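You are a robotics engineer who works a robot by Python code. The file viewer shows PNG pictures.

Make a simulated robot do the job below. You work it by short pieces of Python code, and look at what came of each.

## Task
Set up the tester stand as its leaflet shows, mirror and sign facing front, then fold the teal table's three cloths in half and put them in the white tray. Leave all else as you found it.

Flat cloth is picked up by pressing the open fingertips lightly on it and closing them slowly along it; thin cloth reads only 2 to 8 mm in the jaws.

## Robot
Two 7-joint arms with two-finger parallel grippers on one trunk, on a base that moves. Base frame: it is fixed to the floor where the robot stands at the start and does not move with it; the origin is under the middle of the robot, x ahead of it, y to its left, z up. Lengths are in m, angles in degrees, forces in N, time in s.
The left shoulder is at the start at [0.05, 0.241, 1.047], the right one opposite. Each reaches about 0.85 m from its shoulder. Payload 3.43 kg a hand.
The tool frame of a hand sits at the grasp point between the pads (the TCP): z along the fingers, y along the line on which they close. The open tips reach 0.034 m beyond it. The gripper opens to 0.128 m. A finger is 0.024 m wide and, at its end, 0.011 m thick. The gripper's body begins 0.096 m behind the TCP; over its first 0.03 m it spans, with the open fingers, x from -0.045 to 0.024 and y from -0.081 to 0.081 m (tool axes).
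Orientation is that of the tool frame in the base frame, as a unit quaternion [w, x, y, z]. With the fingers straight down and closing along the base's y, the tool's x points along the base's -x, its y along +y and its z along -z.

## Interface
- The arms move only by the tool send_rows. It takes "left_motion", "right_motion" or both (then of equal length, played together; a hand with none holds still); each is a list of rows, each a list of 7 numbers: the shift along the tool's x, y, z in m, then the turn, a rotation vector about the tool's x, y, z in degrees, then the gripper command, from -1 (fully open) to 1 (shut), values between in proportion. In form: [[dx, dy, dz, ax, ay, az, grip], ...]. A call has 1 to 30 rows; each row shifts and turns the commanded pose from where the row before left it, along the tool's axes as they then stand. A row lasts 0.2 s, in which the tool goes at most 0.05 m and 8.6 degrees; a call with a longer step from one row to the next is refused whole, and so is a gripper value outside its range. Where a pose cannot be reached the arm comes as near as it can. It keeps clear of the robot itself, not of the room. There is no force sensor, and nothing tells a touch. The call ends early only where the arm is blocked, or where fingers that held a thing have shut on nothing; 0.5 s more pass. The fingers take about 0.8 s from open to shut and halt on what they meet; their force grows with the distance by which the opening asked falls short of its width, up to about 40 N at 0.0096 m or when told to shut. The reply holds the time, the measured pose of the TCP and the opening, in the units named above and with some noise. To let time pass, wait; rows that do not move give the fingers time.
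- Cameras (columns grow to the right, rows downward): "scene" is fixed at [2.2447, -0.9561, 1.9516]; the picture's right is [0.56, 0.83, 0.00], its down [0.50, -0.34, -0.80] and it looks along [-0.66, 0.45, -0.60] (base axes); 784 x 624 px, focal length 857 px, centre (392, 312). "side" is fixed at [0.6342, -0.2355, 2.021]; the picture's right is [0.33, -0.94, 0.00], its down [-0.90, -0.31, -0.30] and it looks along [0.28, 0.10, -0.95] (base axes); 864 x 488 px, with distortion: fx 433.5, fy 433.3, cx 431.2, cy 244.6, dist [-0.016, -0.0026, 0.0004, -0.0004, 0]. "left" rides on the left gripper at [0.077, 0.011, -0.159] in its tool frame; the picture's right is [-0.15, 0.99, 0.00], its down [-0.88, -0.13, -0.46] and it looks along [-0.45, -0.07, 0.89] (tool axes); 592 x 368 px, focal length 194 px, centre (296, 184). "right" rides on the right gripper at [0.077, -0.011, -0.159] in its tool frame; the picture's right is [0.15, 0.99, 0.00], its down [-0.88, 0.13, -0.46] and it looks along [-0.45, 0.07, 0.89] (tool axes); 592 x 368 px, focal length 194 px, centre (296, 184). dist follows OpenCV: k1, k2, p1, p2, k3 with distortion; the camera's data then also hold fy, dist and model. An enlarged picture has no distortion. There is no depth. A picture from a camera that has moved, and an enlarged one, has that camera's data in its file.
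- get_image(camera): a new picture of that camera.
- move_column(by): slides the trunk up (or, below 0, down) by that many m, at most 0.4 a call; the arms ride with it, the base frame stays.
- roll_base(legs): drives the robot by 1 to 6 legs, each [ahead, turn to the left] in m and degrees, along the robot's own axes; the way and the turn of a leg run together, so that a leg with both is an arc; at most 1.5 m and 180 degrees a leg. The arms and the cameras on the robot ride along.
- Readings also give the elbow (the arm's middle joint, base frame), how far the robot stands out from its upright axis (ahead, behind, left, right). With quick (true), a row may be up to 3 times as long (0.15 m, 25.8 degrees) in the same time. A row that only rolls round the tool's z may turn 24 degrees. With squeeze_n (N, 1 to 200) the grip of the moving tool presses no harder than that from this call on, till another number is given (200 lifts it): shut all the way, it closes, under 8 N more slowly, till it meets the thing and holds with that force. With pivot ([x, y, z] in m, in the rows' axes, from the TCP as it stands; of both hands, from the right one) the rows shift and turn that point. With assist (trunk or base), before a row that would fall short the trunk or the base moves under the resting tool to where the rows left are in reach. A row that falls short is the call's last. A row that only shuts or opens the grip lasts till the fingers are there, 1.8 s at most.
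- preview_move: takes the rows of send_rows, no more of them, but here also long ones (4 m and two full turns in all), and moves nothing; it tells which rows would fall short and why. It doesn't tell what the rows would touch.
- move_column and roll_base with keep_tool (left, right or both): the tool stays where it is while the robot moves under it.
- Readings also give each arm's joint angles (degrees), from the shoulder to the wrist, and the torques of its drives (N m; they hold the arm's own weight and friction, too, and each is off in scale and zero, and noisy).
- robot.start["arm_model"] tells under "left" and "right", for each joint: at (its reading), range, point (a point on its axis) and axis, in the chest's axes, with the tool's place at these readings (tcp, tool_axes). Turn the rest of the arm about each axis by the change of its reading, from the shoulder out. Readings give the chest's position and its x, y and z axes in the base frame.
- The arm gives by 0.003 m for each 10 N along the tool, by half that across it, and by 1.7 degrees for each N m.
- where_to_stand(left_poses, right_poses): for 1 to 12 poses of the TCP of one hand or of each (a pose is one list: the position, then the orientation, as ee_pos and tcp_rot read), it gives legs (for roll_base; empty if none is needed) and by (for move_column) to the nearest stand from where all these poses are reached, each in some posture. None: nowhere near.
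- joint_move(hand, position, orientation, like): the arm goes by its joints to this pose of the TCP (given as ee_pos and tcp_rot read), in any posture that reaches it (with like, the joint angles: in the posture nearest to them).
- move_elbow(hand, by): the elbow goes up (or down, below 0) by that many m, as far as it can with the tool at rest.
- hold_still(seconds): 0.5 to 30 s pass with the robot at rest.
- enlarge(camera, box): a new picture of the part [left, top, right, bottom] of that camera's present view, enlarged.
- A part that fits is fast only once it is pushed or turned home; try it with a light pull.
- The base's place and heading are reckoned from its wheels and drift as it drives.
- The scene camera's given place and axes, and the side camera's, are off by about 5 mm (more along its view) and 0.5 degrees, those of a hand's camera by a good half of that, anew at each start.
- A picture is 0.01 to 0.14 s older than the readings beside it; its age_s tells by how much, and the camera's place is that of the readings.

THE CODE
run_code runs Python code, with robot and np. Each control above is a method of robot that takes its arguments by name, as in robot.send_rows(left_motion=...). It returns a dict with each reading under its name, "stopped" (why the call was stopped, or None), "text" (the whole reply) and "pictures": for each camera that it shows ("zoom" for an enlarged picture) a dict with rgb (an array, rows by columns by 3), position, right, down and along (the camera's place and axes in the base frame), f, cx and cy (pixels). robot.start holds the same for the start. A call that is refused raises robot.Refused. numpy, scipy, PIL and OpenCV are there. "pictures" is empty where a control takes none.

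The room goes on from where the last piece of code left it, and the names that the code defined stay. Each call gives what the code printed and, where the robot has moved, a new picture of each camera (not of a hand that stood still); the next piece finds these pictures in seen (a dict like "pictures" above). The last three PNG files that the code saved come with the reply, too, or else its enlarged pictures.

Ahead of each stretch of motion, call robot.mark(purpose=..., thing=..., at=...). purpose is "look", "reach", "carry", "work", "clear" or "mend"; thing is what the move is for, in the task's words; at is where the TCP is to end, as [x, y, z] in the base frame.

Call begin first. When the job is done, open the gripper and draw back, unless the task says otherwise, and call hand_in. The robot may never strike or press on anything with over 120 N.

Request:
begin()

```text
The code runs in /workdir/runs/start0.
t: 0.0
left_ee_pos: [0.5014, 0.1265, 0.9627]
left_tcp_rot: [0.0, 0.0, 1.0, 0.001]
left_gripper_width: 0.1279
left_joint angles: [112.5, 26.0, -96.1, 81.0, -70.6, 97.1, -124.8]
left_joint torques: [14.76, 2.13, 6.05, -1.86, 0.06, 0.15, -0.03]
left_elbow: [0.316, 0.359, 1.155]
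right_ee_pos: [0.2854, -0.3922, 0.8818]
right_tcp_rot: [-0.001, 0.0, 1.0, -0.001]
right_gripper_width: 0.1279
right_joint angles: [57.5, 97.8, -43.9, 131.2, -77.8, 97.6, -144.1]
right_joint torques: [4.38, 4.99, 5.32, -1.0, -0.01, 0.02, 0.0]
right_elbow: [0.034, -0.55, 1.074]
trunk travel left (down, up): [-0.218, 0.183]
robot x, y, heading: [0.004, -0.0003, -0.1]
stands out: [0.55, 0.28, 0.42, 0.62]
chest position: [0.0, 0.0, 1.0471]
chest axes: [[1.0, 0.0, 0.0], [0.0, 1.0, 0.0], [0.0, 0.0, 1.0]]
at 0 s; pictures: scene, right, left, side
```

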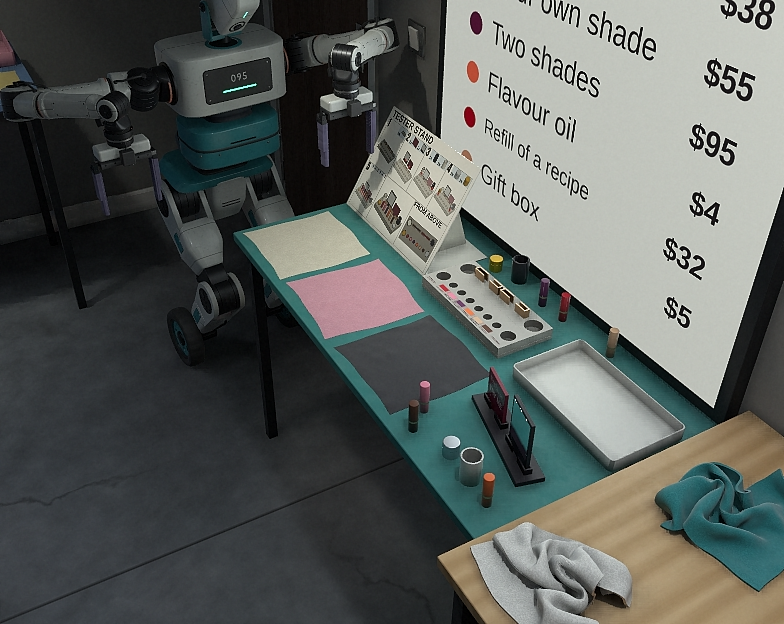

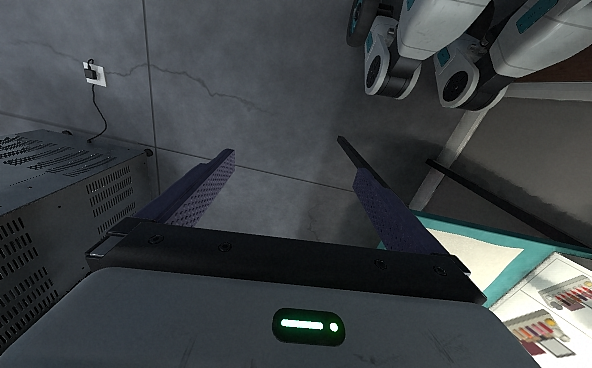

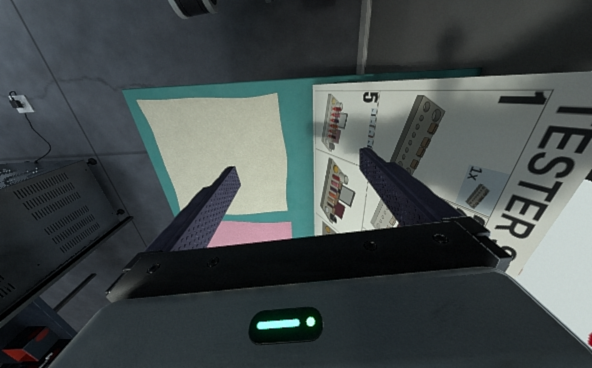

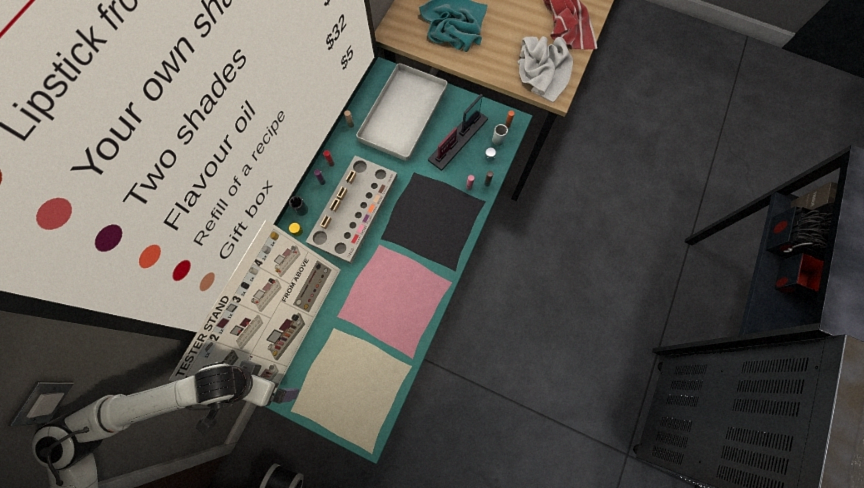

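```python
import json
print({k:(v if k not in('pictures','text') else '...') for k,v in robot.start.items()})
for k,v in robot.start['pictures'].items():
    print(k,{a:b for a,b in v.items() if a!='rgb'})
r=robot.enlarge(camera='scene',box=[340,100,490,280])
r=robot.enlarge(camera='side',box=[160,215,350,410])
r=robot.enlarge(camera='scene',box=[410,240,630,370])
```

```text
{'stopped': None, 'text': '...', 't': 0.0, 'left_ee_pos': [0.5014, 0.1265, 0.9627], 'left_tcp_rot': [0.0, 0.0, 1.0, 0.001], 'left_gripper_width': 0.1279, 'left_joint angles': [112.5, 26.0, -96.1, 81.0, -70.6, 97.1, -124.8], 'left_joint torques': [14.76, 2.13, 6.05, -1.86, 0.06, 0.15, -0.03], 'left_elbow': [0.316, 0.359, 1.155], 'right_ee_pos': [0.2854, -0.3922, 0.8818], 'right_tcp_rot': [-0.001, 0.0, 1.0, -0.001], 'right_gripper_width': 0.1279, 'right_joint angles': [57.5, 97.8, -43.9, 131.2, -77.8, 97.6, -144.1], 'right_joint torques': [4.38, 4.99, 5.32, -1.0, -0.01, 0.02, 0.0], 'right_elbow': [0.034, -0.55, 1.074], 'trunk travel left (down, up)': [-0.218, 0.183], 'robot x, y, heading': [0.004, -0.0003, -0.1], 'stands out': [0.55, 0.28, 0.42, 0.62], 'chest position': [0.0, 0.0, 1.0471], 'chest axes': [[1.0, 0.0, 0.0], [0.0, 1.0, 0.0], [0.0, 0.0, 1.0]], 'pictures': '...', 'arm_model': {'left': {'at': [112.54, 25.96, -96.06, 80.96, -70.62, 97.12, -124.84], 'range': [[-66.0, 170.0], [-23.0, 147.0], [-147.0, 147.0], [2.0, 144.0], [-164.0, 164.0], [-115.0, 115.0], [-172.0, 172.0]], 'point': [[0.05, 0.1768, 0.0], [0.05, 0.2412, 0.0], [0.1272, 0.2819, 0.0321], [0.3163, 0.359, 0.1082], [0.3858, 0.2923, 0.1266], [0.5015, 0.1262, 0.1516], [0.5015, 0.1262, 0.0966]], 'axis': [[0.0, -1.0, 0.0], [-0.3833, 0.0, 0.9236], [-0.8304, -0.4378, -0.3446], [0.3385, 0.0949, -0.9362], [-0.5675, 0.8142, -0.1227], [0.8204,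 0.5718, 0.0002], [0.0006, -0.0013, 1.0]], 'slides': [False, False, False, False, False, False, False], 'tcp': [0.5014, 0.1265, -0.0844], 'tool_axes': [[-1.0, -0.0007, 0.0006], [-0.0007, 1.0, 0.0013], [-0.0006, 0.0013, -1.0]]}, 'right': {'at': [57.47, 97.81, -43.94, 131.23, -77.75, 97.62, -144.08], 'range': [[-66.0, 170.0], [-23.0, 147.0], [-147.0, 147.0], [2.0, 144.0], [-164.0, 164.0], [-115.0, 115.0], [-172.0, 172.0]], 'point': [[0.05, -0.1767, 0.0], [0.05, -0.2411, 0.0], [0.0393, -0.3333, 0.0068], [0.0338, -0.5502, 0.0274], [0.1219, -0.5104, 0.0441], [0.2856, -0.3917, 0.0708], [0.2856, -0.3918, 0.0158]], 'axis': [[0.0, -1.0, 0.0], [-0.5377, 0.0, -0.8432], [-0.1145, -0.9907, 0.073], [-0.2284, 0.0978, 0.9687], [0.8026, 0.5821, 0.1304], [-0.587, 0.8096, -0.0011], [-0.0011, -0.0021, -1.0]], 'slides': [False, False, False, False, False, False, False], 'tcp': [0.2854, -0.3922, -0.1652], 'tool_axes': [[-1.0, -0.0003, 0.0011], [-0.0003, 1.0, -0.0021], [-0.0011, -0.0021, -1.0]]}}}
scene {'position': array([ 2.2447, -0.9561,  1.9516]), 'right': array([0.5646, 0.8254, 0.    ]), 'down': array([ 0.4961, -0.3393, -0.7992]), 'along': array([-0.6597,  0.4512, -0.6011]), 'f': 857.2, 'cx': 392.0, 'cy': 312.0, 'age_s': 0.102}
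right {'position': array([ 0.2083, -0.4036,  1.0402]), 'right': array([-0.1454,  0.9894, -0.0025]), 'down': array([0.8813, 0.1306, 0.4542]), 'along': array([ 0.4497,  0.0638, -0.8908]), 'f': 193.7, 'cx': 296.0, 'cy': 184.0, 'age_s': 0.023}
left {'position': array([0.4245, 0.137 , 1.1211]), 'right': array([1.473e-01, 9.891e-01, 4.000e-04]), 'down': array([ 0.8808, -0.1314,  0.4549]), 'along': array([ 0.45  , -0.0667, -0.8905]), 'f': 193.7, 'cx': 296.0, 'cy': 184.0, 'age_s': 0.042}
side {'position': array([ 0.6342, -0.2355,  2.021 ]), 'right': array([ 0.327, -0.945,  0.   ]), 'down': array([-0.9024, -0.3123, -0.2968]), 'along': array([ 0.2805,  0.0971, -0.9549]), 'f': 433.5, 'cx': 431.2, 'cy': 244.6, 'fy': 433.3, 'dist': array([-0.016 , -0.0026,  0.0004, -0.0004,  0.    ]), 'model': 'radial', 'age_s': 0.073}
at 0 s; pictures: 002_zoom.png, 003_zoom.png, 004_zoom.png
```

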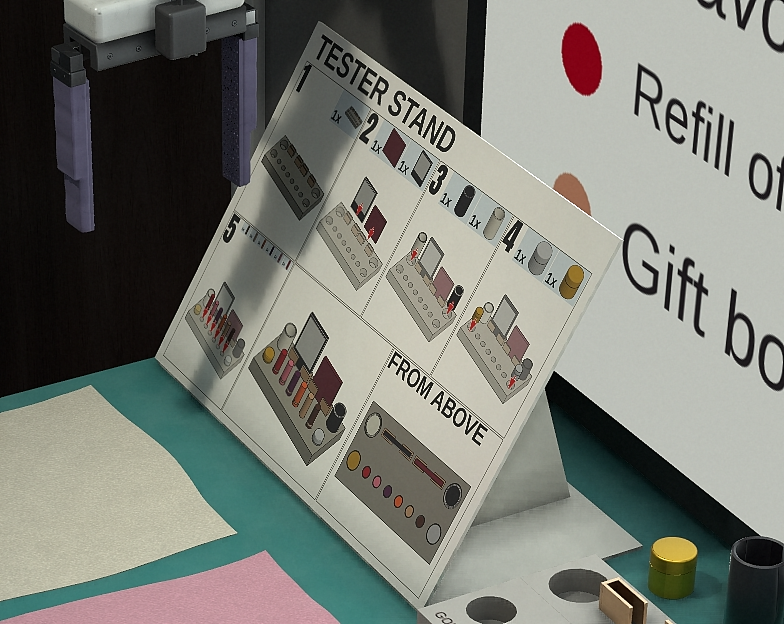

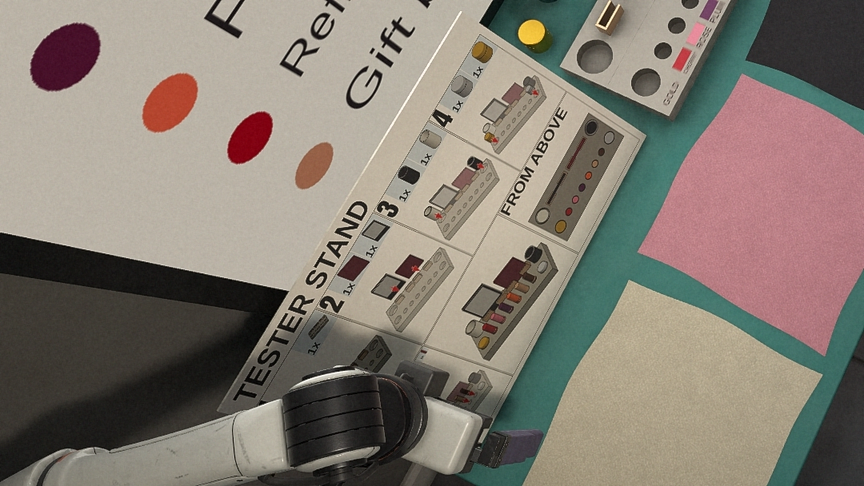

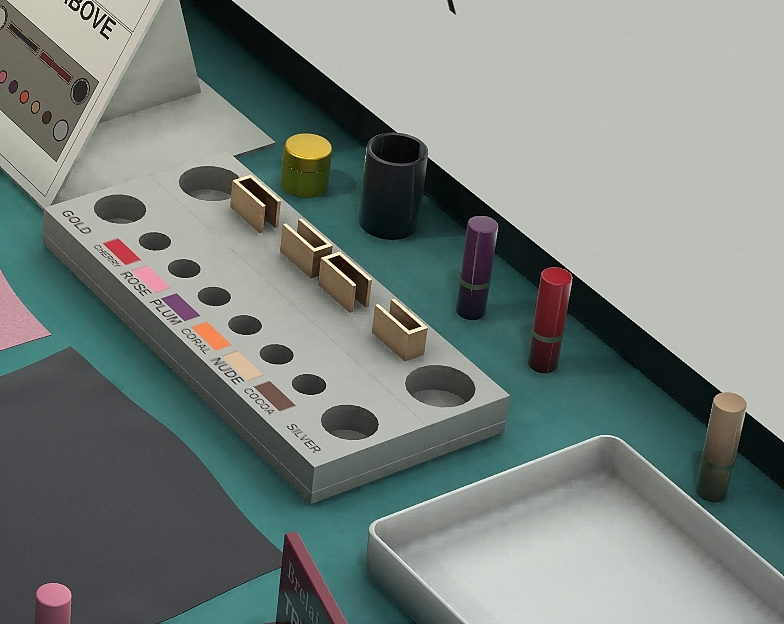

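```python
r=robot.enlarge(camera='scene',box=[385,120,485,215])
r=robot.enlarge(camera='scene',box=[350,160,450,275])
r=robot.enlarge(camera='scene',box=[395,360,555,520])
```

```text
at 0 s; pictures: 005_zoom.png, 006_zoom.png, 007_zoom.png
```

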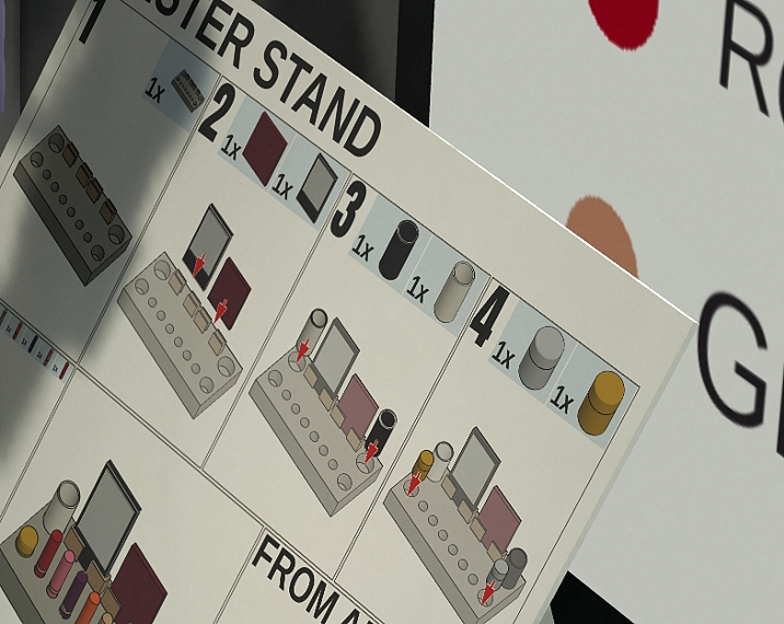

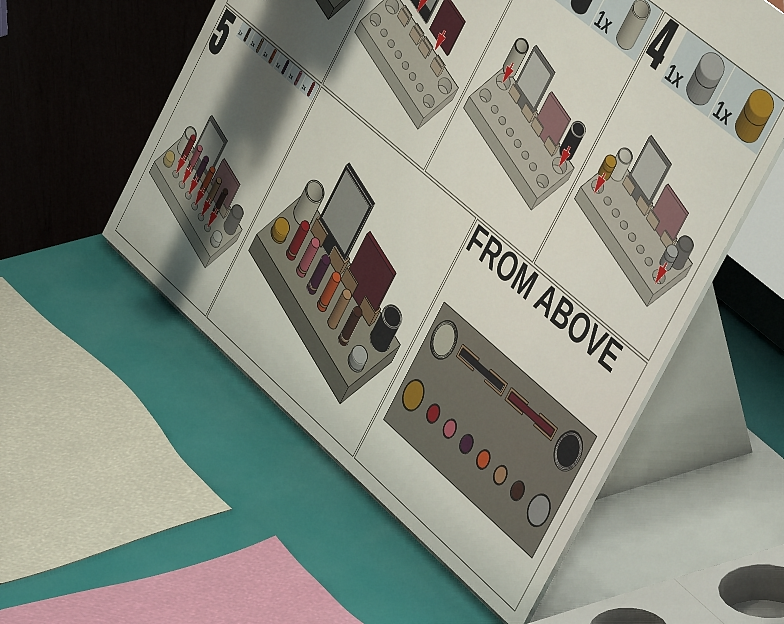

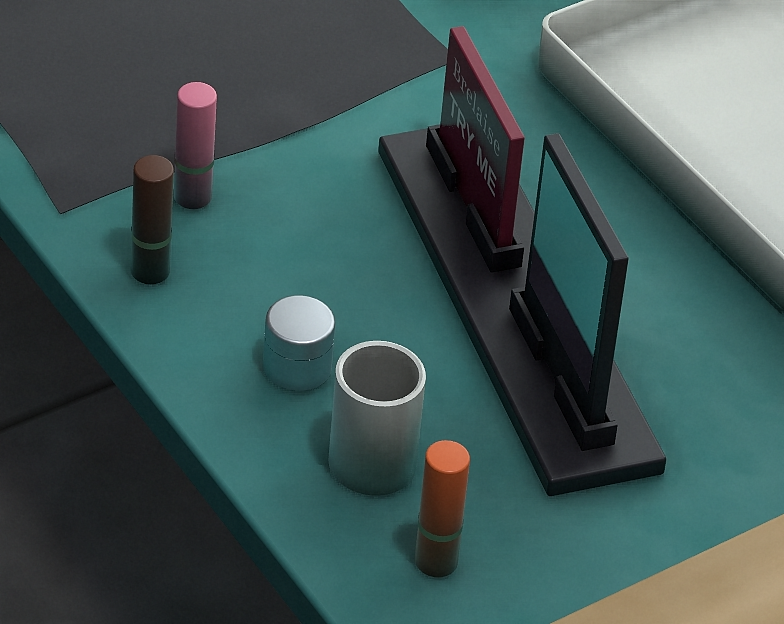

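```python
r=robot.enlarge(camera='side',box=[270,140,420,270])
r=robot.enlarge(camera='side',box=[400,85,540,200])
r=robot.enlarge(camera='side',box=[205,225,345,375])
```

```text
at 0 s; pictures: 008_zoom.png, 009_zoom.png, 010_zoom.png
```

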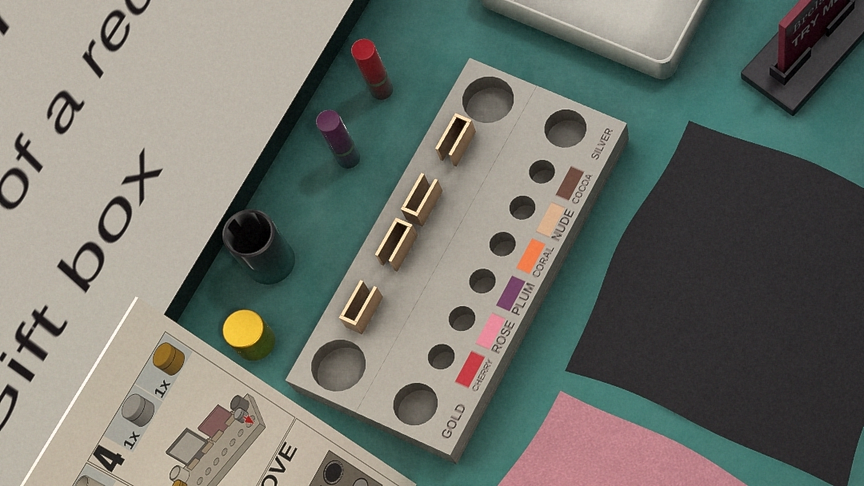

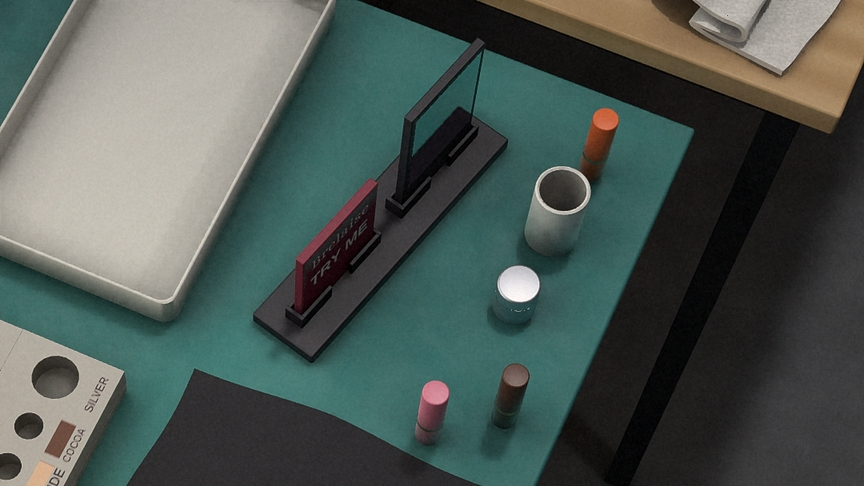

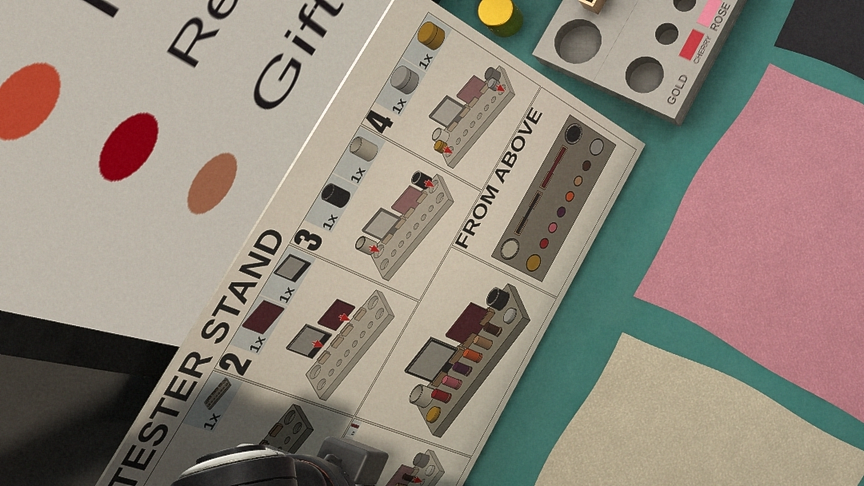

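```python
import cv2, os
from PIL import Image, ImageDraw
from scipy.spatial.transform import Rotation as Rot
np.set_printoptions(precision=4,suppress=True,linewidth=160)
def ray(c,u,v):
    x=(u-c['cx'])/c['f']; y=(v-c['cy'])/c.get('fy',c['f'])
    if c.get('dist') is not None and np.any(c['dist']):
        K=np.array([[c['f'],0,c['cx']],[0,c.get('fy',c['f']),c['cy']],[0,0,1]])
        x,y=cv2.undistortPoints(np.array([[[u,v]]],float),K,np.array(c['dist']))[0,0]
    d=np.array(c['right'])*x+np.array(c['down'])*y+np.array(c['along'])
    return np.array(c['position'],float),d/np.linalg.norm(d)
def proj(c,P):
    P=np.asarray(P,float); d=P-np.array(c['position'])
    z=d@np.array(c['along']); x=d@np.array(c['right'])/z; y=d@np.array(c['down'])/z
    if c.get('dist') is not None and np.any(c['dist']):
        k1,k2,p1,p2,k3=c['dist']; r2=x*x+y*y; s=1+k1*r2+k2*r2**2+k3*r2**3
        x,y=x*s+2*p1*x*y+p2*(r2+2*x*x), y*s+p1*(r2+2*y*y)+2*p2*x*y
    return np.stack([c['cx']+c['f']*x,c['cy']+c.get('fy',c['f'])*y],-1)
def onz(c,u,v,z):
    o,d=ray(c,u,v); return o+d*(z-o[2])/d[2]
def tri(*obs):
    A=np.zeros((3,3));b=np.zeros(3);R=[]
    for c,u,v in obs:
        o,d=ray(c,u,v); M=np.eye(3)-np.outer(d,d); A+=M;b+=M@o;R.append((o,M))
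    p=np.linalg.solve(A,b); return p,max(np.linalg.norm(M@(p-o)) for o,M in R)
def zoom(cam,box): return robot.enlarge(camera=cam,box=box)['pictures']['zoom']
S0=robot.start['pictures']['scene']; D0=robot.start['pictures']['side']
zs_stand=zoom('scene',[410,240,630,370]); zs_parts=zoom('scene',[395,360,555,520])
zd_stand=zoom('side',[270,140,420,270]); zd_parts=zoom('side',[400,85,540,200])
for z in (zs_stand,zs_parts,zd_stand,zd_parts): print({a:b for a,b in z.items() if a!='rgb'})
print('table corner near',tri((S0,234,234),(D0,377,462)))
print('stand corners',tri((zs_stand,314,466),(zd_stand,627,122)),tri((zs_stand,509,396),(zd_stand,471,58)),tri((zs_stand,45,207),(zd_stand,449,458)),tri((zs_stand,232,154),(zd_stand,286,381)))
for n,a,b in [('gold',(307,146),(243,328)),('black',(395,149),(248,232)),('plum',(481,224),(328,121)),('cherry',(556,275),(363,49))]:
    print(n,tri((zs_stand,*a),(zd_stand,*b)))
for n,a,b in [('rose',(197,94),(435,392)),('cocoa',(153,167),(515,375)),('silver',(300,318),(518,284)),('white',(380,373),(562,189)),('coral',(447,455),(605,119)),('signTL',(458,28),(299,262)),('signTR',(517,139),(374,181)),('mirL',(552,136),(408,119)),('mirR',(620,260),(480,41)),('rackcorner',(549,484),(508,141))]:
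    print(n,tri((zs_parts,*a),(zd_parts,*b)))
for n,a,b in [('cream1',(243,232),(374,454)),('cream2',(329,211),(291,411)),('cream3',(369,254),(334,328)),('cream4',(283,280),(412,366)),('pink1',(287,285),(414,359)),('pink2',(378,259),(337,315)),('pink3',(425,311),(379,245)),('pink4',(325,338),(451,281)),('blk1',(335,349),(456,270)),('blk2',(428,316),(381,239)),('blk3',(486,370),(414,172)),('blk4',(390,414),(485,202))]:
    print(n,tri((S0,*a),(D0,*b)))
```

```text
{'position': array([ 2.2447, -0.9561,  1.9516]), 'right': array([0.5646, 0.8254, 0.    ]), 'down': array([ 0.4961, -0.3393, -0.7992]), 'along': array([-0.6597,  0.4512, -0.6011]), 'f': 3054.8, 'cx': -64.1, 'cy': 336.9, 'age_s': 0.102}
{'position': array([ 2.2447, -0.9561,  1.9516]), 'right': array([0.5646, 0.8254, 0.    ]), 'down': array([ 0.4961, -0.3393, -0.7992]), 'along': array([-0.6597,  0.4512, -0.6011]), 'f': 3343.1, 'cx': 68.3, 'cy': -187.2, 'age_s': 0.102}
{'position': array([ 0.6342, -0.2355,  2.021 ]), 'right': array([ 0.327, -0.945,  0.   ]), 'down': array([-0.9024, -0.3123, -0.2968]), 'along': array([ 0.2805,  0.0971, -0.9549]), 'f': 1616.7, 'cx': 754.2, 'cy': 391.4, 'age_s': 0.073}
{'position': array([ 0.6342, -0.2355,  2.021 ]), 'right': array([ 0.327, -0.945,  0.   ]), 'down': array([-0.9024, -0.3123, -0.2968]), 'along': array([ 0.2805,  0.0971, -0.9549]), 'f': 1821.8, 'cx': 268.1, 'cy': 673.8, 'age_s': 0.073}
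table corner near (array([ 0.377 , -0.1797,  0.7278]), np.float64(0.013587322708675116))
stand corners (array([1.1869, 0.0614, 0.7704]), np.float64(0.012572215749562974)) (array([1.2002, 0.2101, 0.7688]), np.float64(0.012897026623568463)) (array([0.8642, 0.0932, 0.7662]), np.float64(0.012657072513626716)) (array([0.8811, 0.2436, 0.7639]), np.float64(0.012732014318431175))
gold (array([0.9091, 0.2907, 0.77  ]), np.float64(0.014951585513994408))
black (array([0.979 , 0.308 , 0.7998]), np.float64(0.015284048452032285))
plum (array([1.0888, 0.2838, 0.809 ]), np.float64(0.013997197502149353))
cherry (array([1.1593, 0.2831, 0.8098]), np.float64(0.013465500771435792))
rose (array([ 1.2279, -0.1675,  0.8097]), np.float64(0.01153421654922454))
cocoa (array([ 1.2602, -0.2185,  0.8102]), np.float64(0.011235906276387653))
silver (array([ 1.3549, -0.1973,  0.7715]), np.float64(0.011015542626061576))
white (array([ 1.4265, -0.2066,  0.8009]), np.float64(0.01102718283383953))
coral (array([ 1.4901, -0.2202,  0.8107]), np.float64(0.01034112568006378))
signTL (array([ 1.2829, -0.043 ,  0.8338]), np.float64(0.011259167567852045))
signTR (array([ 1.3649, -0.0737,  0.8346]), np.float64(0.011034175085313975))
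mirL (array([ 1.4003, -0.0859,  0.8697]), np.float64(0.010869015098974782))
mirR (array([ 1.4815, -0.1156,  0.8695]), np.float64(0.01064966324902332))
rackcorner (array([ 1.4895, -0.1512,  0.7475]), np.float64(0.010772973627807615))
cream1 (array([ 0.3956, -0.1634,  0.7378]), np.float64(0.011363668881137408))
cream2 (array([0.4204, 0.093 , 0.733 ]), np.float64(0.013556671690294822))
cream3 (array([0.6703, 0.0662, 0.7348]), np.float64(0.015564887710616941))
cream4 (array([ 0.6464, -0.1806,  0.7318]), np.float64(0.009669029070330288))
pink1 (array([ 0.6664, -0.1798,  0.7281]), np.float64(0.010329813265373808))
pink2 (array([0.7076, 0.0707, 0.7385]), np.float64(0.016605799660031232))
pink3 (array([0.952 , 0.0366, 0.7357]), np.float64(0.012072400423235373))
pink4 (array([ 0.915 , -0.2128,  0.7407]), np.float64(0.014753468092960218))
blk1 (array([ 0.9547, -0.2139,  0.7354]), np.float64(0.012105213338387372))
blk2 (array([0.971 , 0.035 , 0.7348]), np.float64(0.015178923649621666))
blk3 (array([1.2128, 0.0118, 0.7519]), np.float64(0.015929132163250537))
blk4 (array([ 1.1972, -0.2313,  0.7371]), np.float64(0.011415500365404315))
at 0 s; pictures: 012_zoom.png, 013_zoom.png, 014_zoom.png
```

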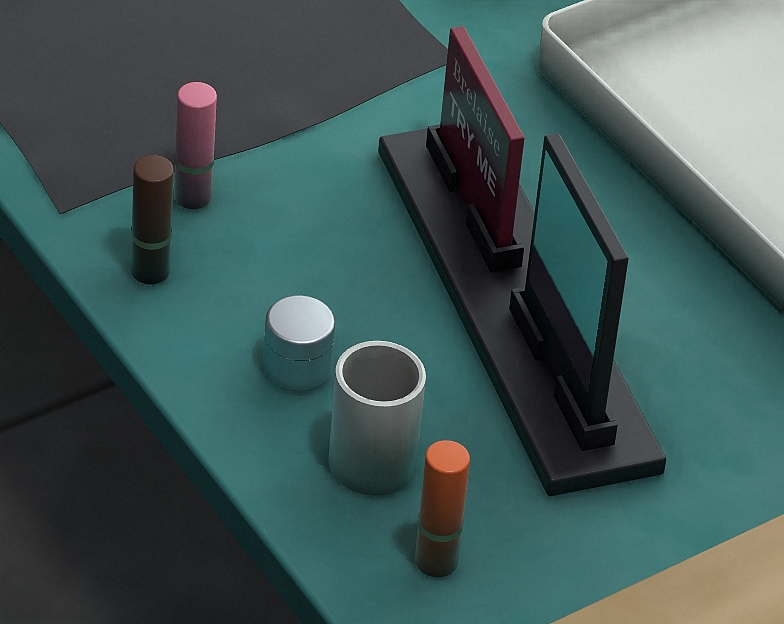

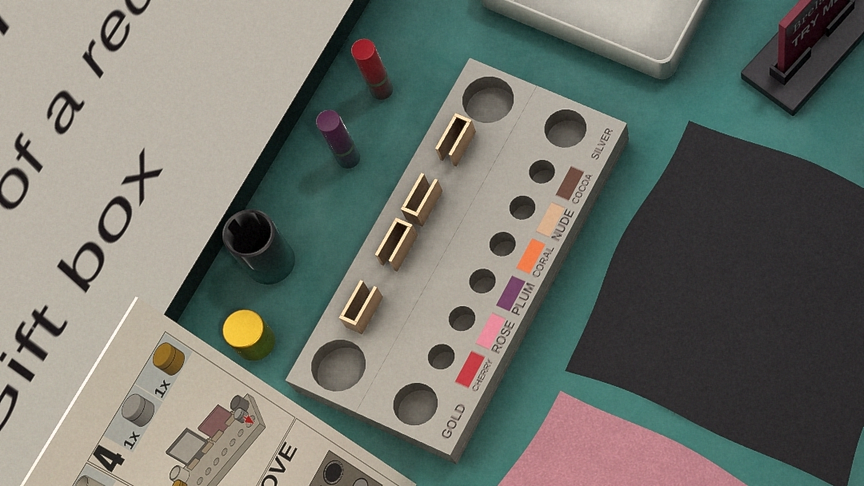

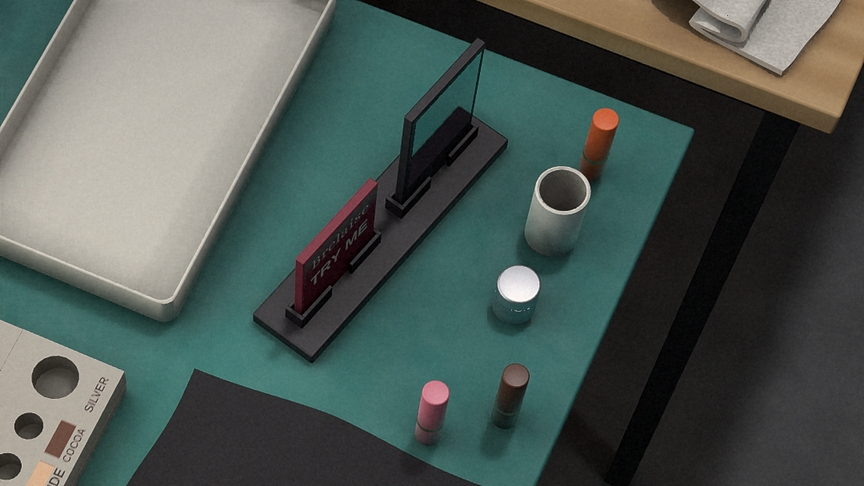

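```python
def ortho(c,x0,x1,y0,y1,z,ppm=600,grid=0.1,name=None):
    W=int((x1-x0)*ppm);H=int((y1-y0)*ppm)
    xs=x0+(np.arange(W)+.5)/ppm; ys=y1-(np.arange(H)+.5)/ppm
    X,Y=np.meshgrid(xs,ys); P=np.stack([X,Y,np.full_like(X,z)],-1)
    uv=proj(c,P).astype(np.float32)
    zz=(P-np.array(c['position']))@np.array(c['along']); uv[zz<0.01]=-100
    im=cv2.remap(np.ascontiguousarray(c['rgb']),uv[...,0].copy(),uv[...,1].copy(),cv2.INTER_CUBIC)
    if grid:
        ov=im.copy()
        for x in np.arange(np.ceil(x0/grid)*grid,x1,grid):
            u=int((x-x0)*ppm); cv2.line(ov,(u,0),(u,H),(255,255,0),1); cv2.putText(im,'%.2f'%x,(u+2,12),0,0.4,(255,255,0),1);cv2.putText(ov,'%.2f'%x,(u+2,12),0,0.4,(255,255,0),1)
        for y in np.arange(np.ceil(y0/grid)*grid,y1,grid):
            v=int((y1-y)*ppm); cv2.line(ov,(0,v),(W,v),(255,255,0),1); cv2.putText(im,'%.2f'%y,(2,v-2),0,0.4,(255,255,0),1);cv2.putText(ov,'%.2f'%y,(2,v-2),0,0.4,(255,255,0),1)
        im=cv2.addWeighted(im,0.7,ov,0.3,0)
    if name: Image.fromarray(im).save(name)
    return im
def bright(im,g=0.55): return (255*(im/255.)**g).astype(np.uint8)
Image.fromarray(bright(ortho(D0,-0.6,2.4,-2.2,0.6,0.0,ppm=330,grid=0.2))).save('floor.png')
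ortho(D0,0.2,1.9,-0.5,0.5,0.735,ppm=700,name='tab.png');
Image.fromarray(bright(ortho(S0,-1.2,1.8,-1.8,1.0,0.0,ppm=330,grid=0.2))).save('floor2.png')
```

```text
at 0 s; pictures: floor.png, tab.png, floor2.png
```

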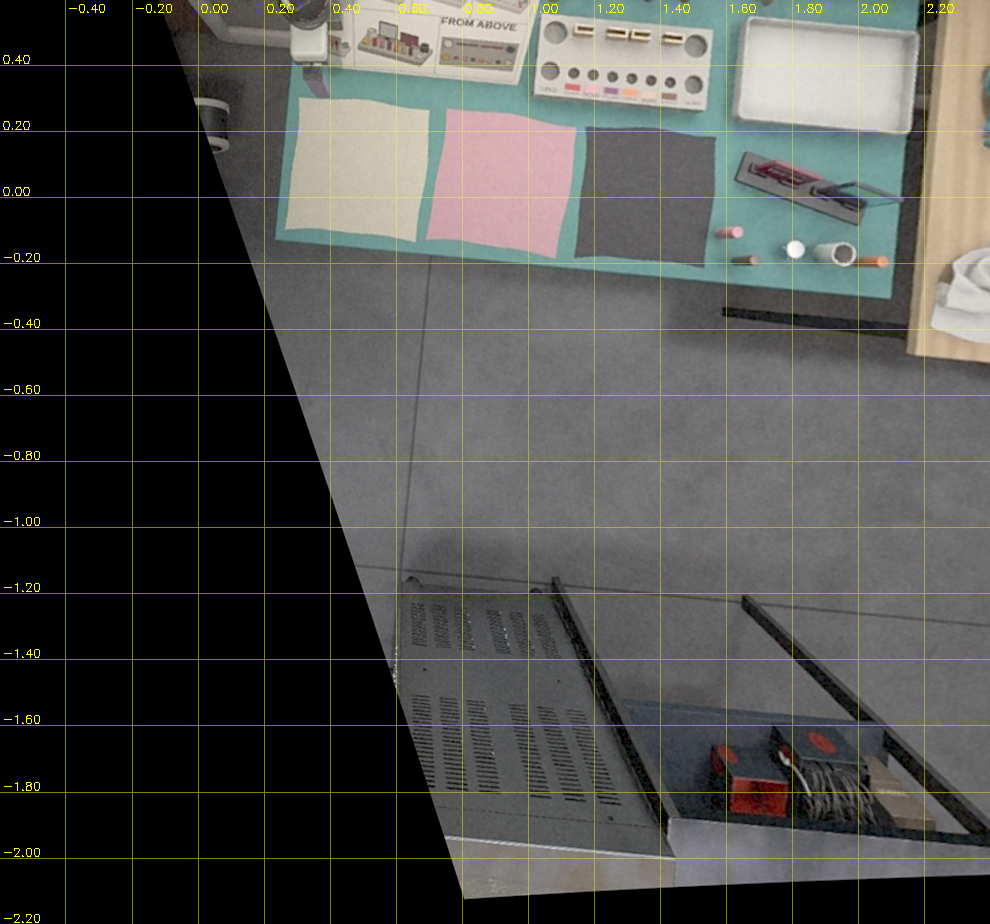

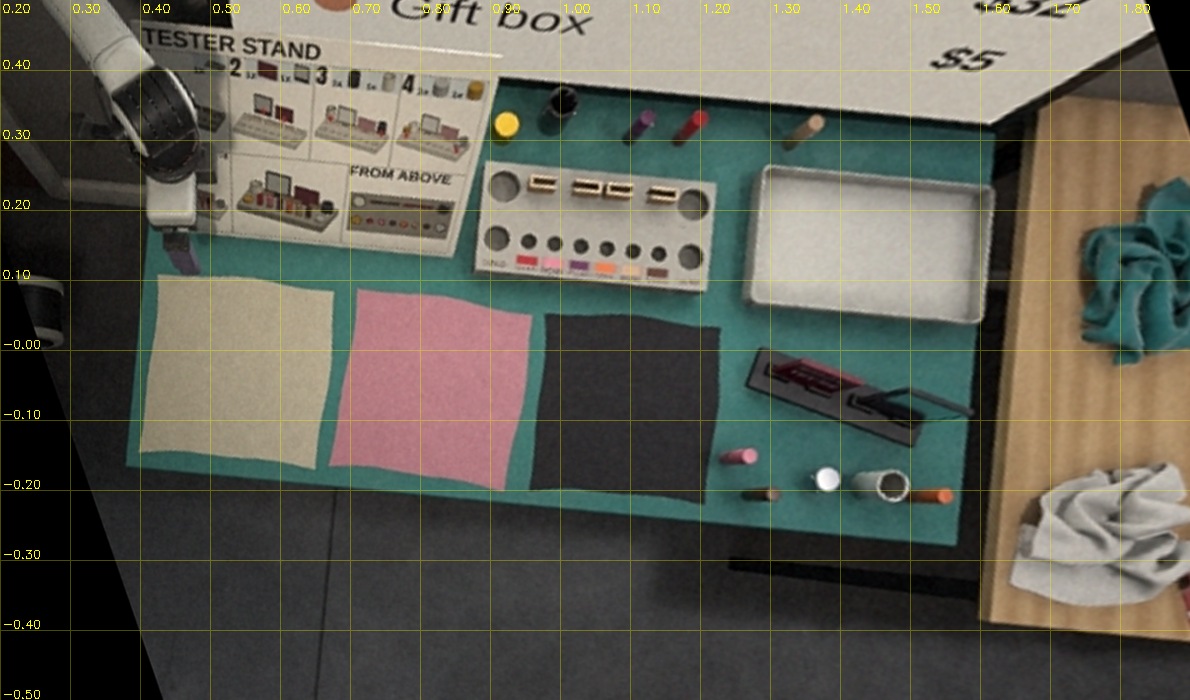

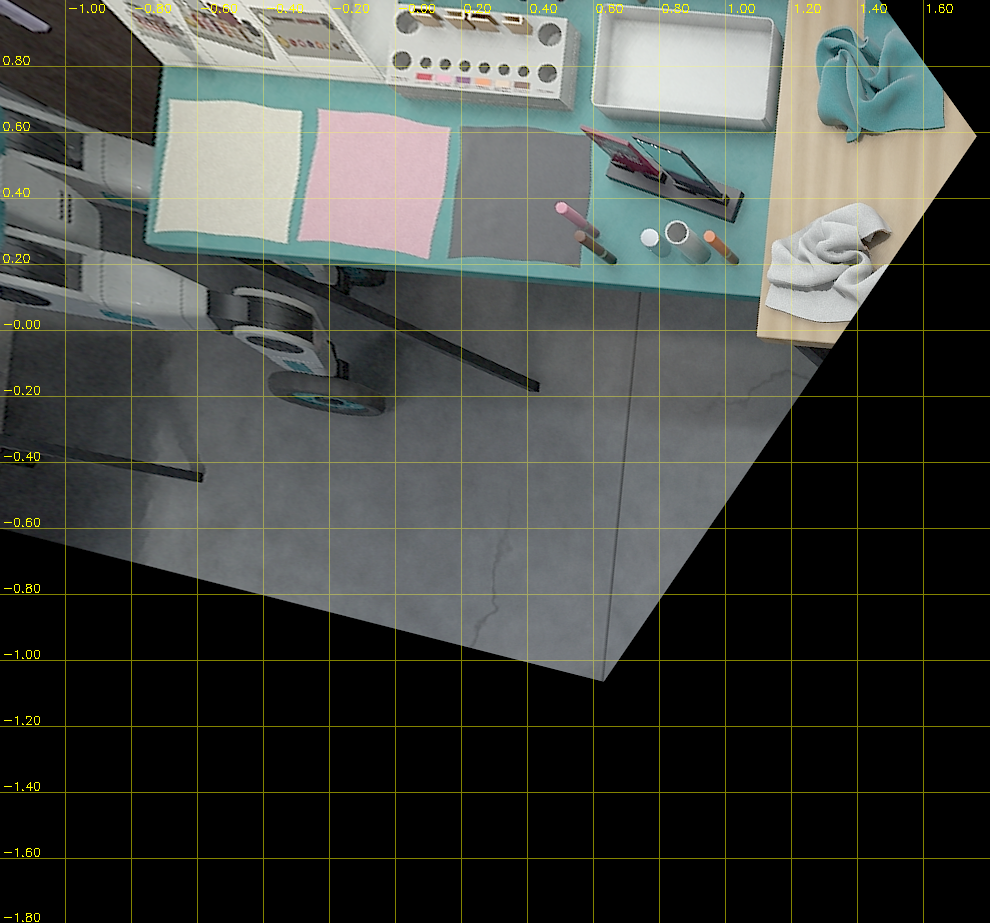

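```python
zr=zoom('scene',[0,0,420,380])
Image.fromarray(bright(zr['rgb'])).save('a.png')
zr2=zoom('right',[330,0,592,200]); Image.fromarray(bright(zr2['rgb'])).save('b.png')
R0=robot.start['pictures']['right']; L0=robot.start['pictures']['left']
Image.fromarray(cv2.resize(bright(R0['rgb']),None,fx=2,fy=2)).save('c.png')
print('socket',onz(R0,93,72,0),onz(R0,92,142,0), 'casters',onz(R0,150,152,0),onz(R0,66,132,0),'leg',onz(R0,428,161,0))
print([m for m in dir(robot) if not m.startswith('_')])
```

```text
socket [ 0.2919 -1.3514  0.    ] [ 0.6424 -1.4648  0.    ] casters [ 0.6547 -1.1628  0.    ] [ 0.6057 -1.5842  0.    ] leg [0.4786 0.3905 0.    ]
['Refused', 'start']
at 0 s; pictures: a.png, b.png, c.png
```

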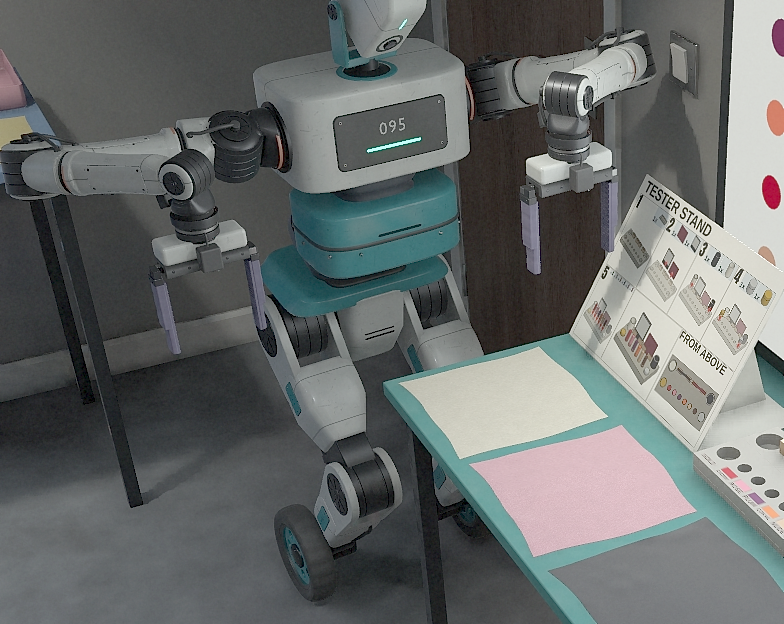

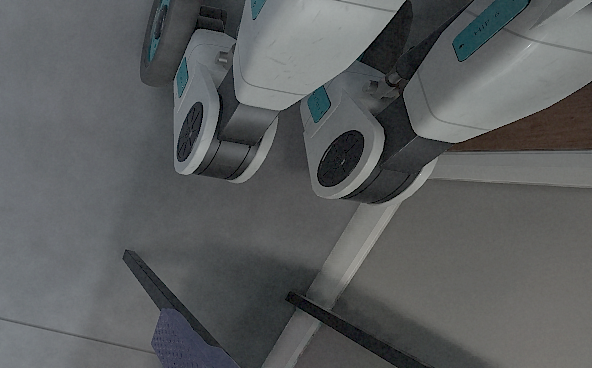

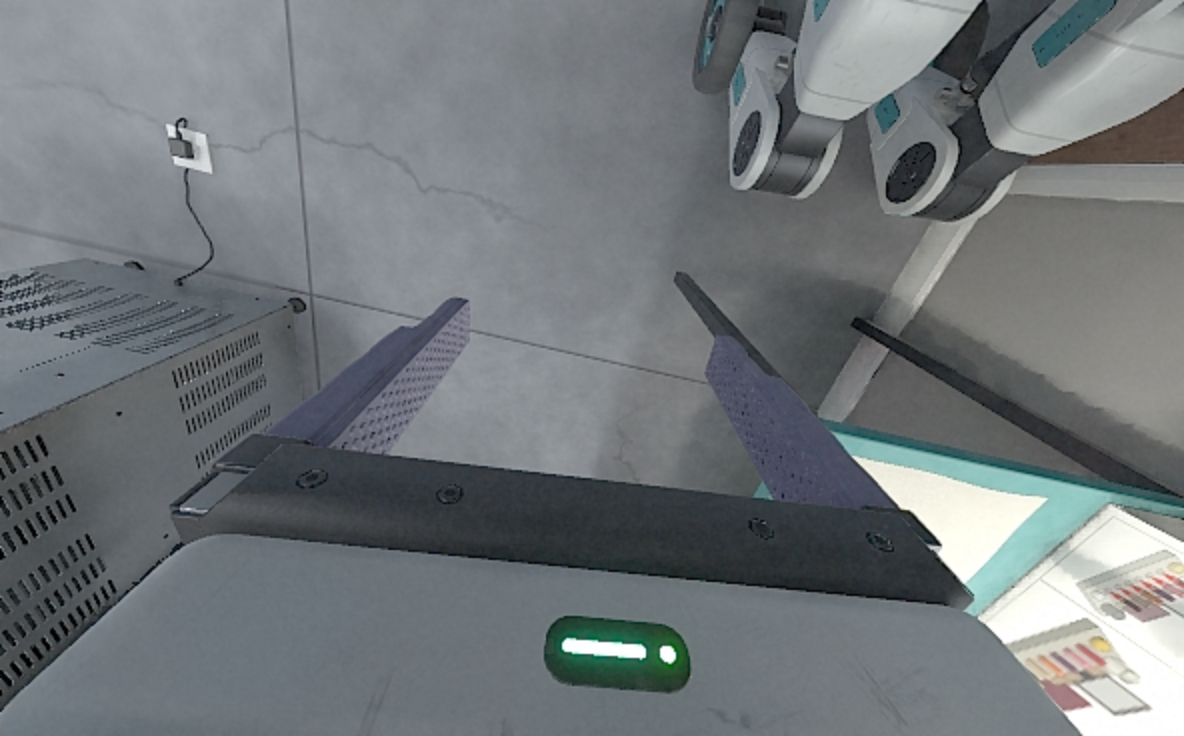

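```python
def mirror(c):
    M=np.diag([1,-1,1.]); d=dict(c)
    for k in('position','right','down','along'): d[k]=M@np.array(c[k])
    return d
zr=zoom('scene',[120,10,320,230]); Image.fromarray(bright(zr['rgb'])).save('a.png')
zb=zoom('scene',[120,160,330,380]); Image.fromarray(bright(zb['rgb'],0.45)).save('b.png')
print(robot.where_to_stand(left_poses=[[0.979,0.308,0.79,0,0.707,-0.707,0]])['text'])
```

```text
legs: [[0.0, -26.6], [0.8385, 0.0], [0.0, 26.6]]
by: -0.1
at 0 s; pictures: scene, side, a.png, b.png
```

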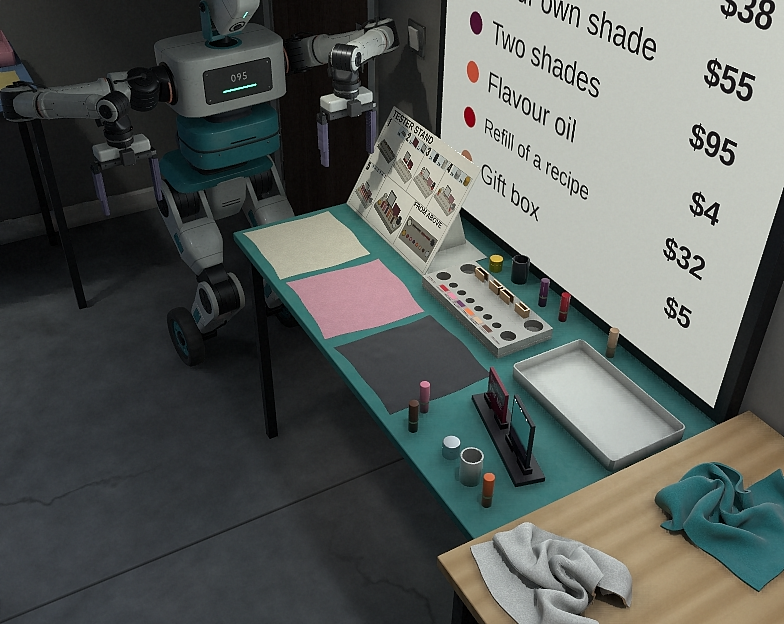

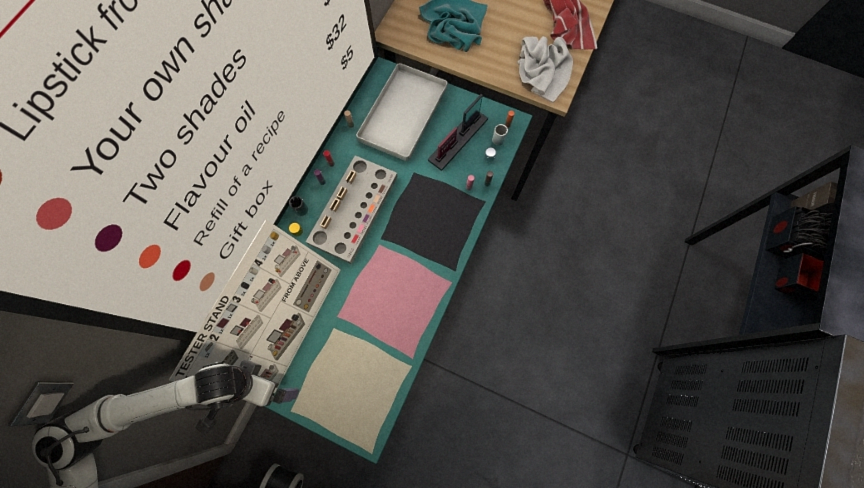

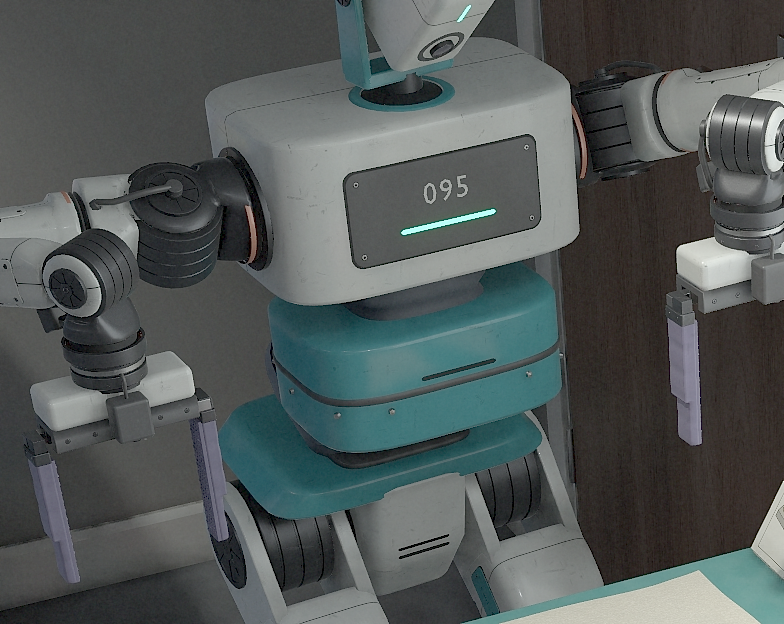

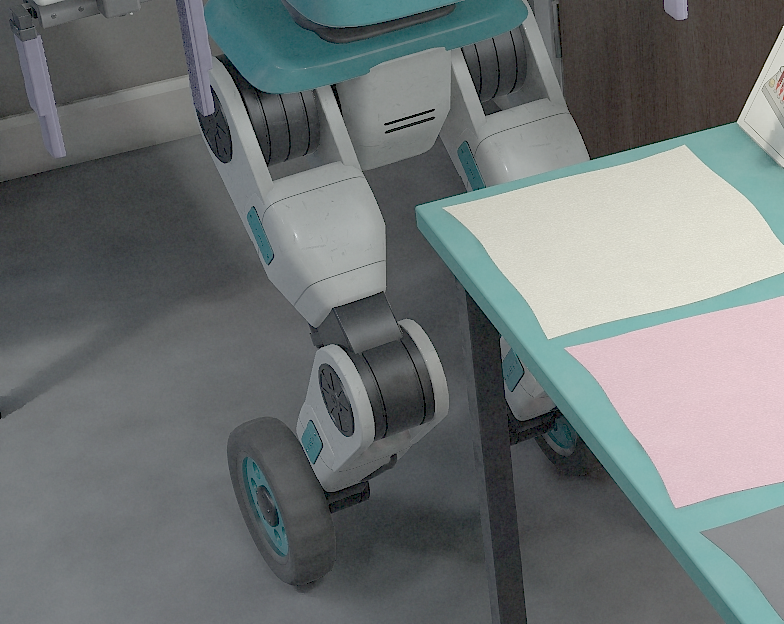

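```python
zm=mirror(zr)
for n,a,b in [('screw top',(356,185),(526,147)),('screw bot',(363,257),(532,217)),('waist',(391,411),(528,374)),('notch',(384,497),(466,474)),('vent',(399,549),(448,535))]:
    print(n,tri((zr,*a),(zm,*b)))
print('knee R centre',tri((zb,337,399),(zr2,189,131)))
print('thigh plate',tri((zb,260,235),(zr2,259,5)))
print('shin plate',tri((zb,312,442),(zr2,183,77)))
print('wheel',onz(zb,300,587,0), onz(zb,267,505,0.1))
def ony(c,u,v,y):
    o,d=ray(c,u,v); return o+d*(y-o[1])/d[1]
print('hip axis', [ony(zb,214,128,y) for y in(-0.18,-0.2,-0.22)])
print('plate side',[onz(zr,219,440,z) for z in(0.72,0.74,0.76)],[onz(zr,283,518,z) for z in(0.72,0.74,0.76)])
print('thigh top',[ony(zb,320,200,y) for y in(-0.11,-0.13)],[ony(zb,345,290,y) for y in(-0.11,-0.13)],'knee front',[ony(zb,405,410,y) for y in(-0.11,-0.13)])
AM=robot.start['arm_model']
def fk(side,q,full=False):
    m=AM[side]; R=np.eye(3); t=np.zeros(3); pts=[];axs=[]
    for i in range(7):
        a=np.array(m['axis'][i]);a=a/np.linalg.norm(a); p=np.array(m['point'][i])
        pts.append(R@p+t); axs.append(R@a)
        Ri=Rot.from_rotvec(a*np.radians(q[i]-m['at'][i])).as_matrix()
        t=t+R@(p-Ri@p); R=R@Ri
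    P=R@np.array(m['tcp'])+t; RR=R@np.array(m['tool_axes']).T
    return (P,RR,np.array(pts),np.array(axs)) if full else (P,RR)
for q in ([0,0,0,2,0,0,0],[90,0,0,2,0,0,0]):
    print(fk('left',q,True))
```

```text
screw top (array([ 0.0834, -0.0921,  1.0557]), np.float64(0.0007286085737632944))
screw bot (array([ 0.0799, -0.0935,  0.9811]), np.float64(0.0008764080567876385))
waist (array([ 0.0648, -0.0796,  0.804 ]), np.float64(0.000692771812268146))
notch (array([-0.0613, -0.0506,  0.638 ]), np.float64(0.0007311556550364934))
vent (array([-0.0874, -0.0309,  0.553 ]), np.float64(0.0006132853886138638))
knee R centre (array([ 0.1377, -0.2026,  0.3781]), np.float64(0.016201668346635886))
thigh plate (array([ 0.0358, -0.2228,  0.5459]), np.float64(0.016472282706712835))
shin plate (array([ 0.0467, -0.205 ,  0.2635]), np.float64(0.01917039763872261))
wheel [-0.0267 -0.2459 -0.    ] [-0.0754 -0.2525  0.1   ]
hip axis [array([-0.2435, -0.18  ,  0.5221]), array([-0.1794, -0.2   ,  0.559 ]), array([-0.1153, -0.22  ,  0.5958])]
plate side [array([-0.1385, -0.1999,  0.72  ]), array([-0.0998, -0.2122,  0.74  ]), array([-0.0611, -0.2245,  0.76  ])] [array([ 0.0636, -0.2123,  0.72  ]), array([ 0.0991, -0.2243,  0.74  ]), array([ 0.1345, -0.2364,  0.76  ])]
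thigh top [array([-0.1205, -0.11  ,  0.4616]), array([-0.0645, -0.13  ,  0.4968])] [array([-0.0837, -0.11  ,  0.3559]), array([-0.0286, -0.13  ,  0.3936])] knee front [array([ 0.0538, -0.11  ,  0.2632]), array([ 0.1056, -0.13  ,  0.3031])]
(array([ 0.0688,  0.2414, -0.8463]), array([[-0.9994, -0.    ,  0.0351],
       [-0.    ,  1.    ,  0.0001],
       [-0.0351,  0.0001, -0.9994]]), array([[ 0.05  ,  0.1768,  0.    ],
       [ 0.05  ,  0.2412,  0.    ],
       [ 0.0501,  0.2412, -0.093 ],
       [ 0.0701,  0.2411, -0.31  ],
       [ 0.0534,  0.2412, -0.4066],
       [ 0.0606,  0.2413, -0.6105],
       [ 0.0624,  0.2413, -0.6654]]), array([[ 0.    , -1.    ,  0.    ],
       [ 1.    ,  0.    , -0.    ],
       [ 0.    , -0.0001,  1.    ],
       [ 0.    , -1.    , -0.0001],
       [-0.0349, -0.0001,  0.9994],
       [-0.    , -1.    , -0.0002],
       [-0.0351, -0.0001,  0.9994]]))
(array([0.8963, 0.2414, 0.0188]), array([[ 0.0351, -0.0001,  0.9994],
       [-0.    ,  1.    ,  0.0001],
       [-0.9994, -0.    ,  0.0351]]), array([[0.05  , 0.1768, 0.    ],
       [0.05  , 0.2412, 0.    ],
       [0.143 , 0.2412, 0.0001],
       [0.36  , 0.2411, 0.0201],
       [0.4566, 0.2412, 0.0034],
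       [0.6605, 0.2413, 0.0106],
       [0.7154, 0.2413, 0.0124]]), array([[ 0.    , -1.    ,  0.    ],
       [ 0.    ,  0.    ,  1.    ],
       [-1.    , -0.0001,  0.    ],
       [ 0.0001, -1.    ,  0.    ],
       [-0.9994, -0.0001, -0.0349],
       [ 0.0002, -1.    , -0.    ],
       [-0.9994, -0.0001, -0.0351]]))
at 0 s; pictures: none, as the robot has not moved
```

```python
zh=zoom('scene',[0,0,200,330]); Image.fromarray(bright(zh['rgb'],0.45)).save('a.png')
print(onz(S0,82,306,0),onz(S0,55,243,0))
p=onz(S0,82,306,0)
for z in (0.8,0.9,1.0,1.05,1.1): print(z,proj(zh,[p[0],p[1],z]))
print('leaflet top right',tri((S0,476,165),(D0,270,221)),'top left',tri((S0,395,106),(D0,171,380)),'bottom right',tri((S0,423,276),(D0,340,268)))
zc=zoom('side',[600,0,864,488]); Image.fromarray(bright(zc['rgb'],0.45)).save('b.png')
zt=zoom('scene',[220,190,480,560]); Image.fromarray(bright(zt['rgb'],0.45)).save('c.png')
```

```text
[-0.5978 -0.4479  0.    ] [-1.1061 -0.3961  0.    ]
0.8 [ 54.1792 206.1823]
0.9 [ 39.0888 150.4152]
1.0 [23.3206 92.1433]
1.05 [15.1679 62.0147]
1.1 [ 6.8278 31.1939]
leaflet top right (array([0.851 , 0.2507, 1.0164]), np.float64(0.012277007913914591)) top left (array([0.4347, 0.3057, 1.0011]), np.float64(0.012736667117642281)) bottom right (array([0.8413, 0.1158, 0.7448]), np.float64(0.016302087013324033))
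at 0 s; pictures: a.png, b.png, c.png
```

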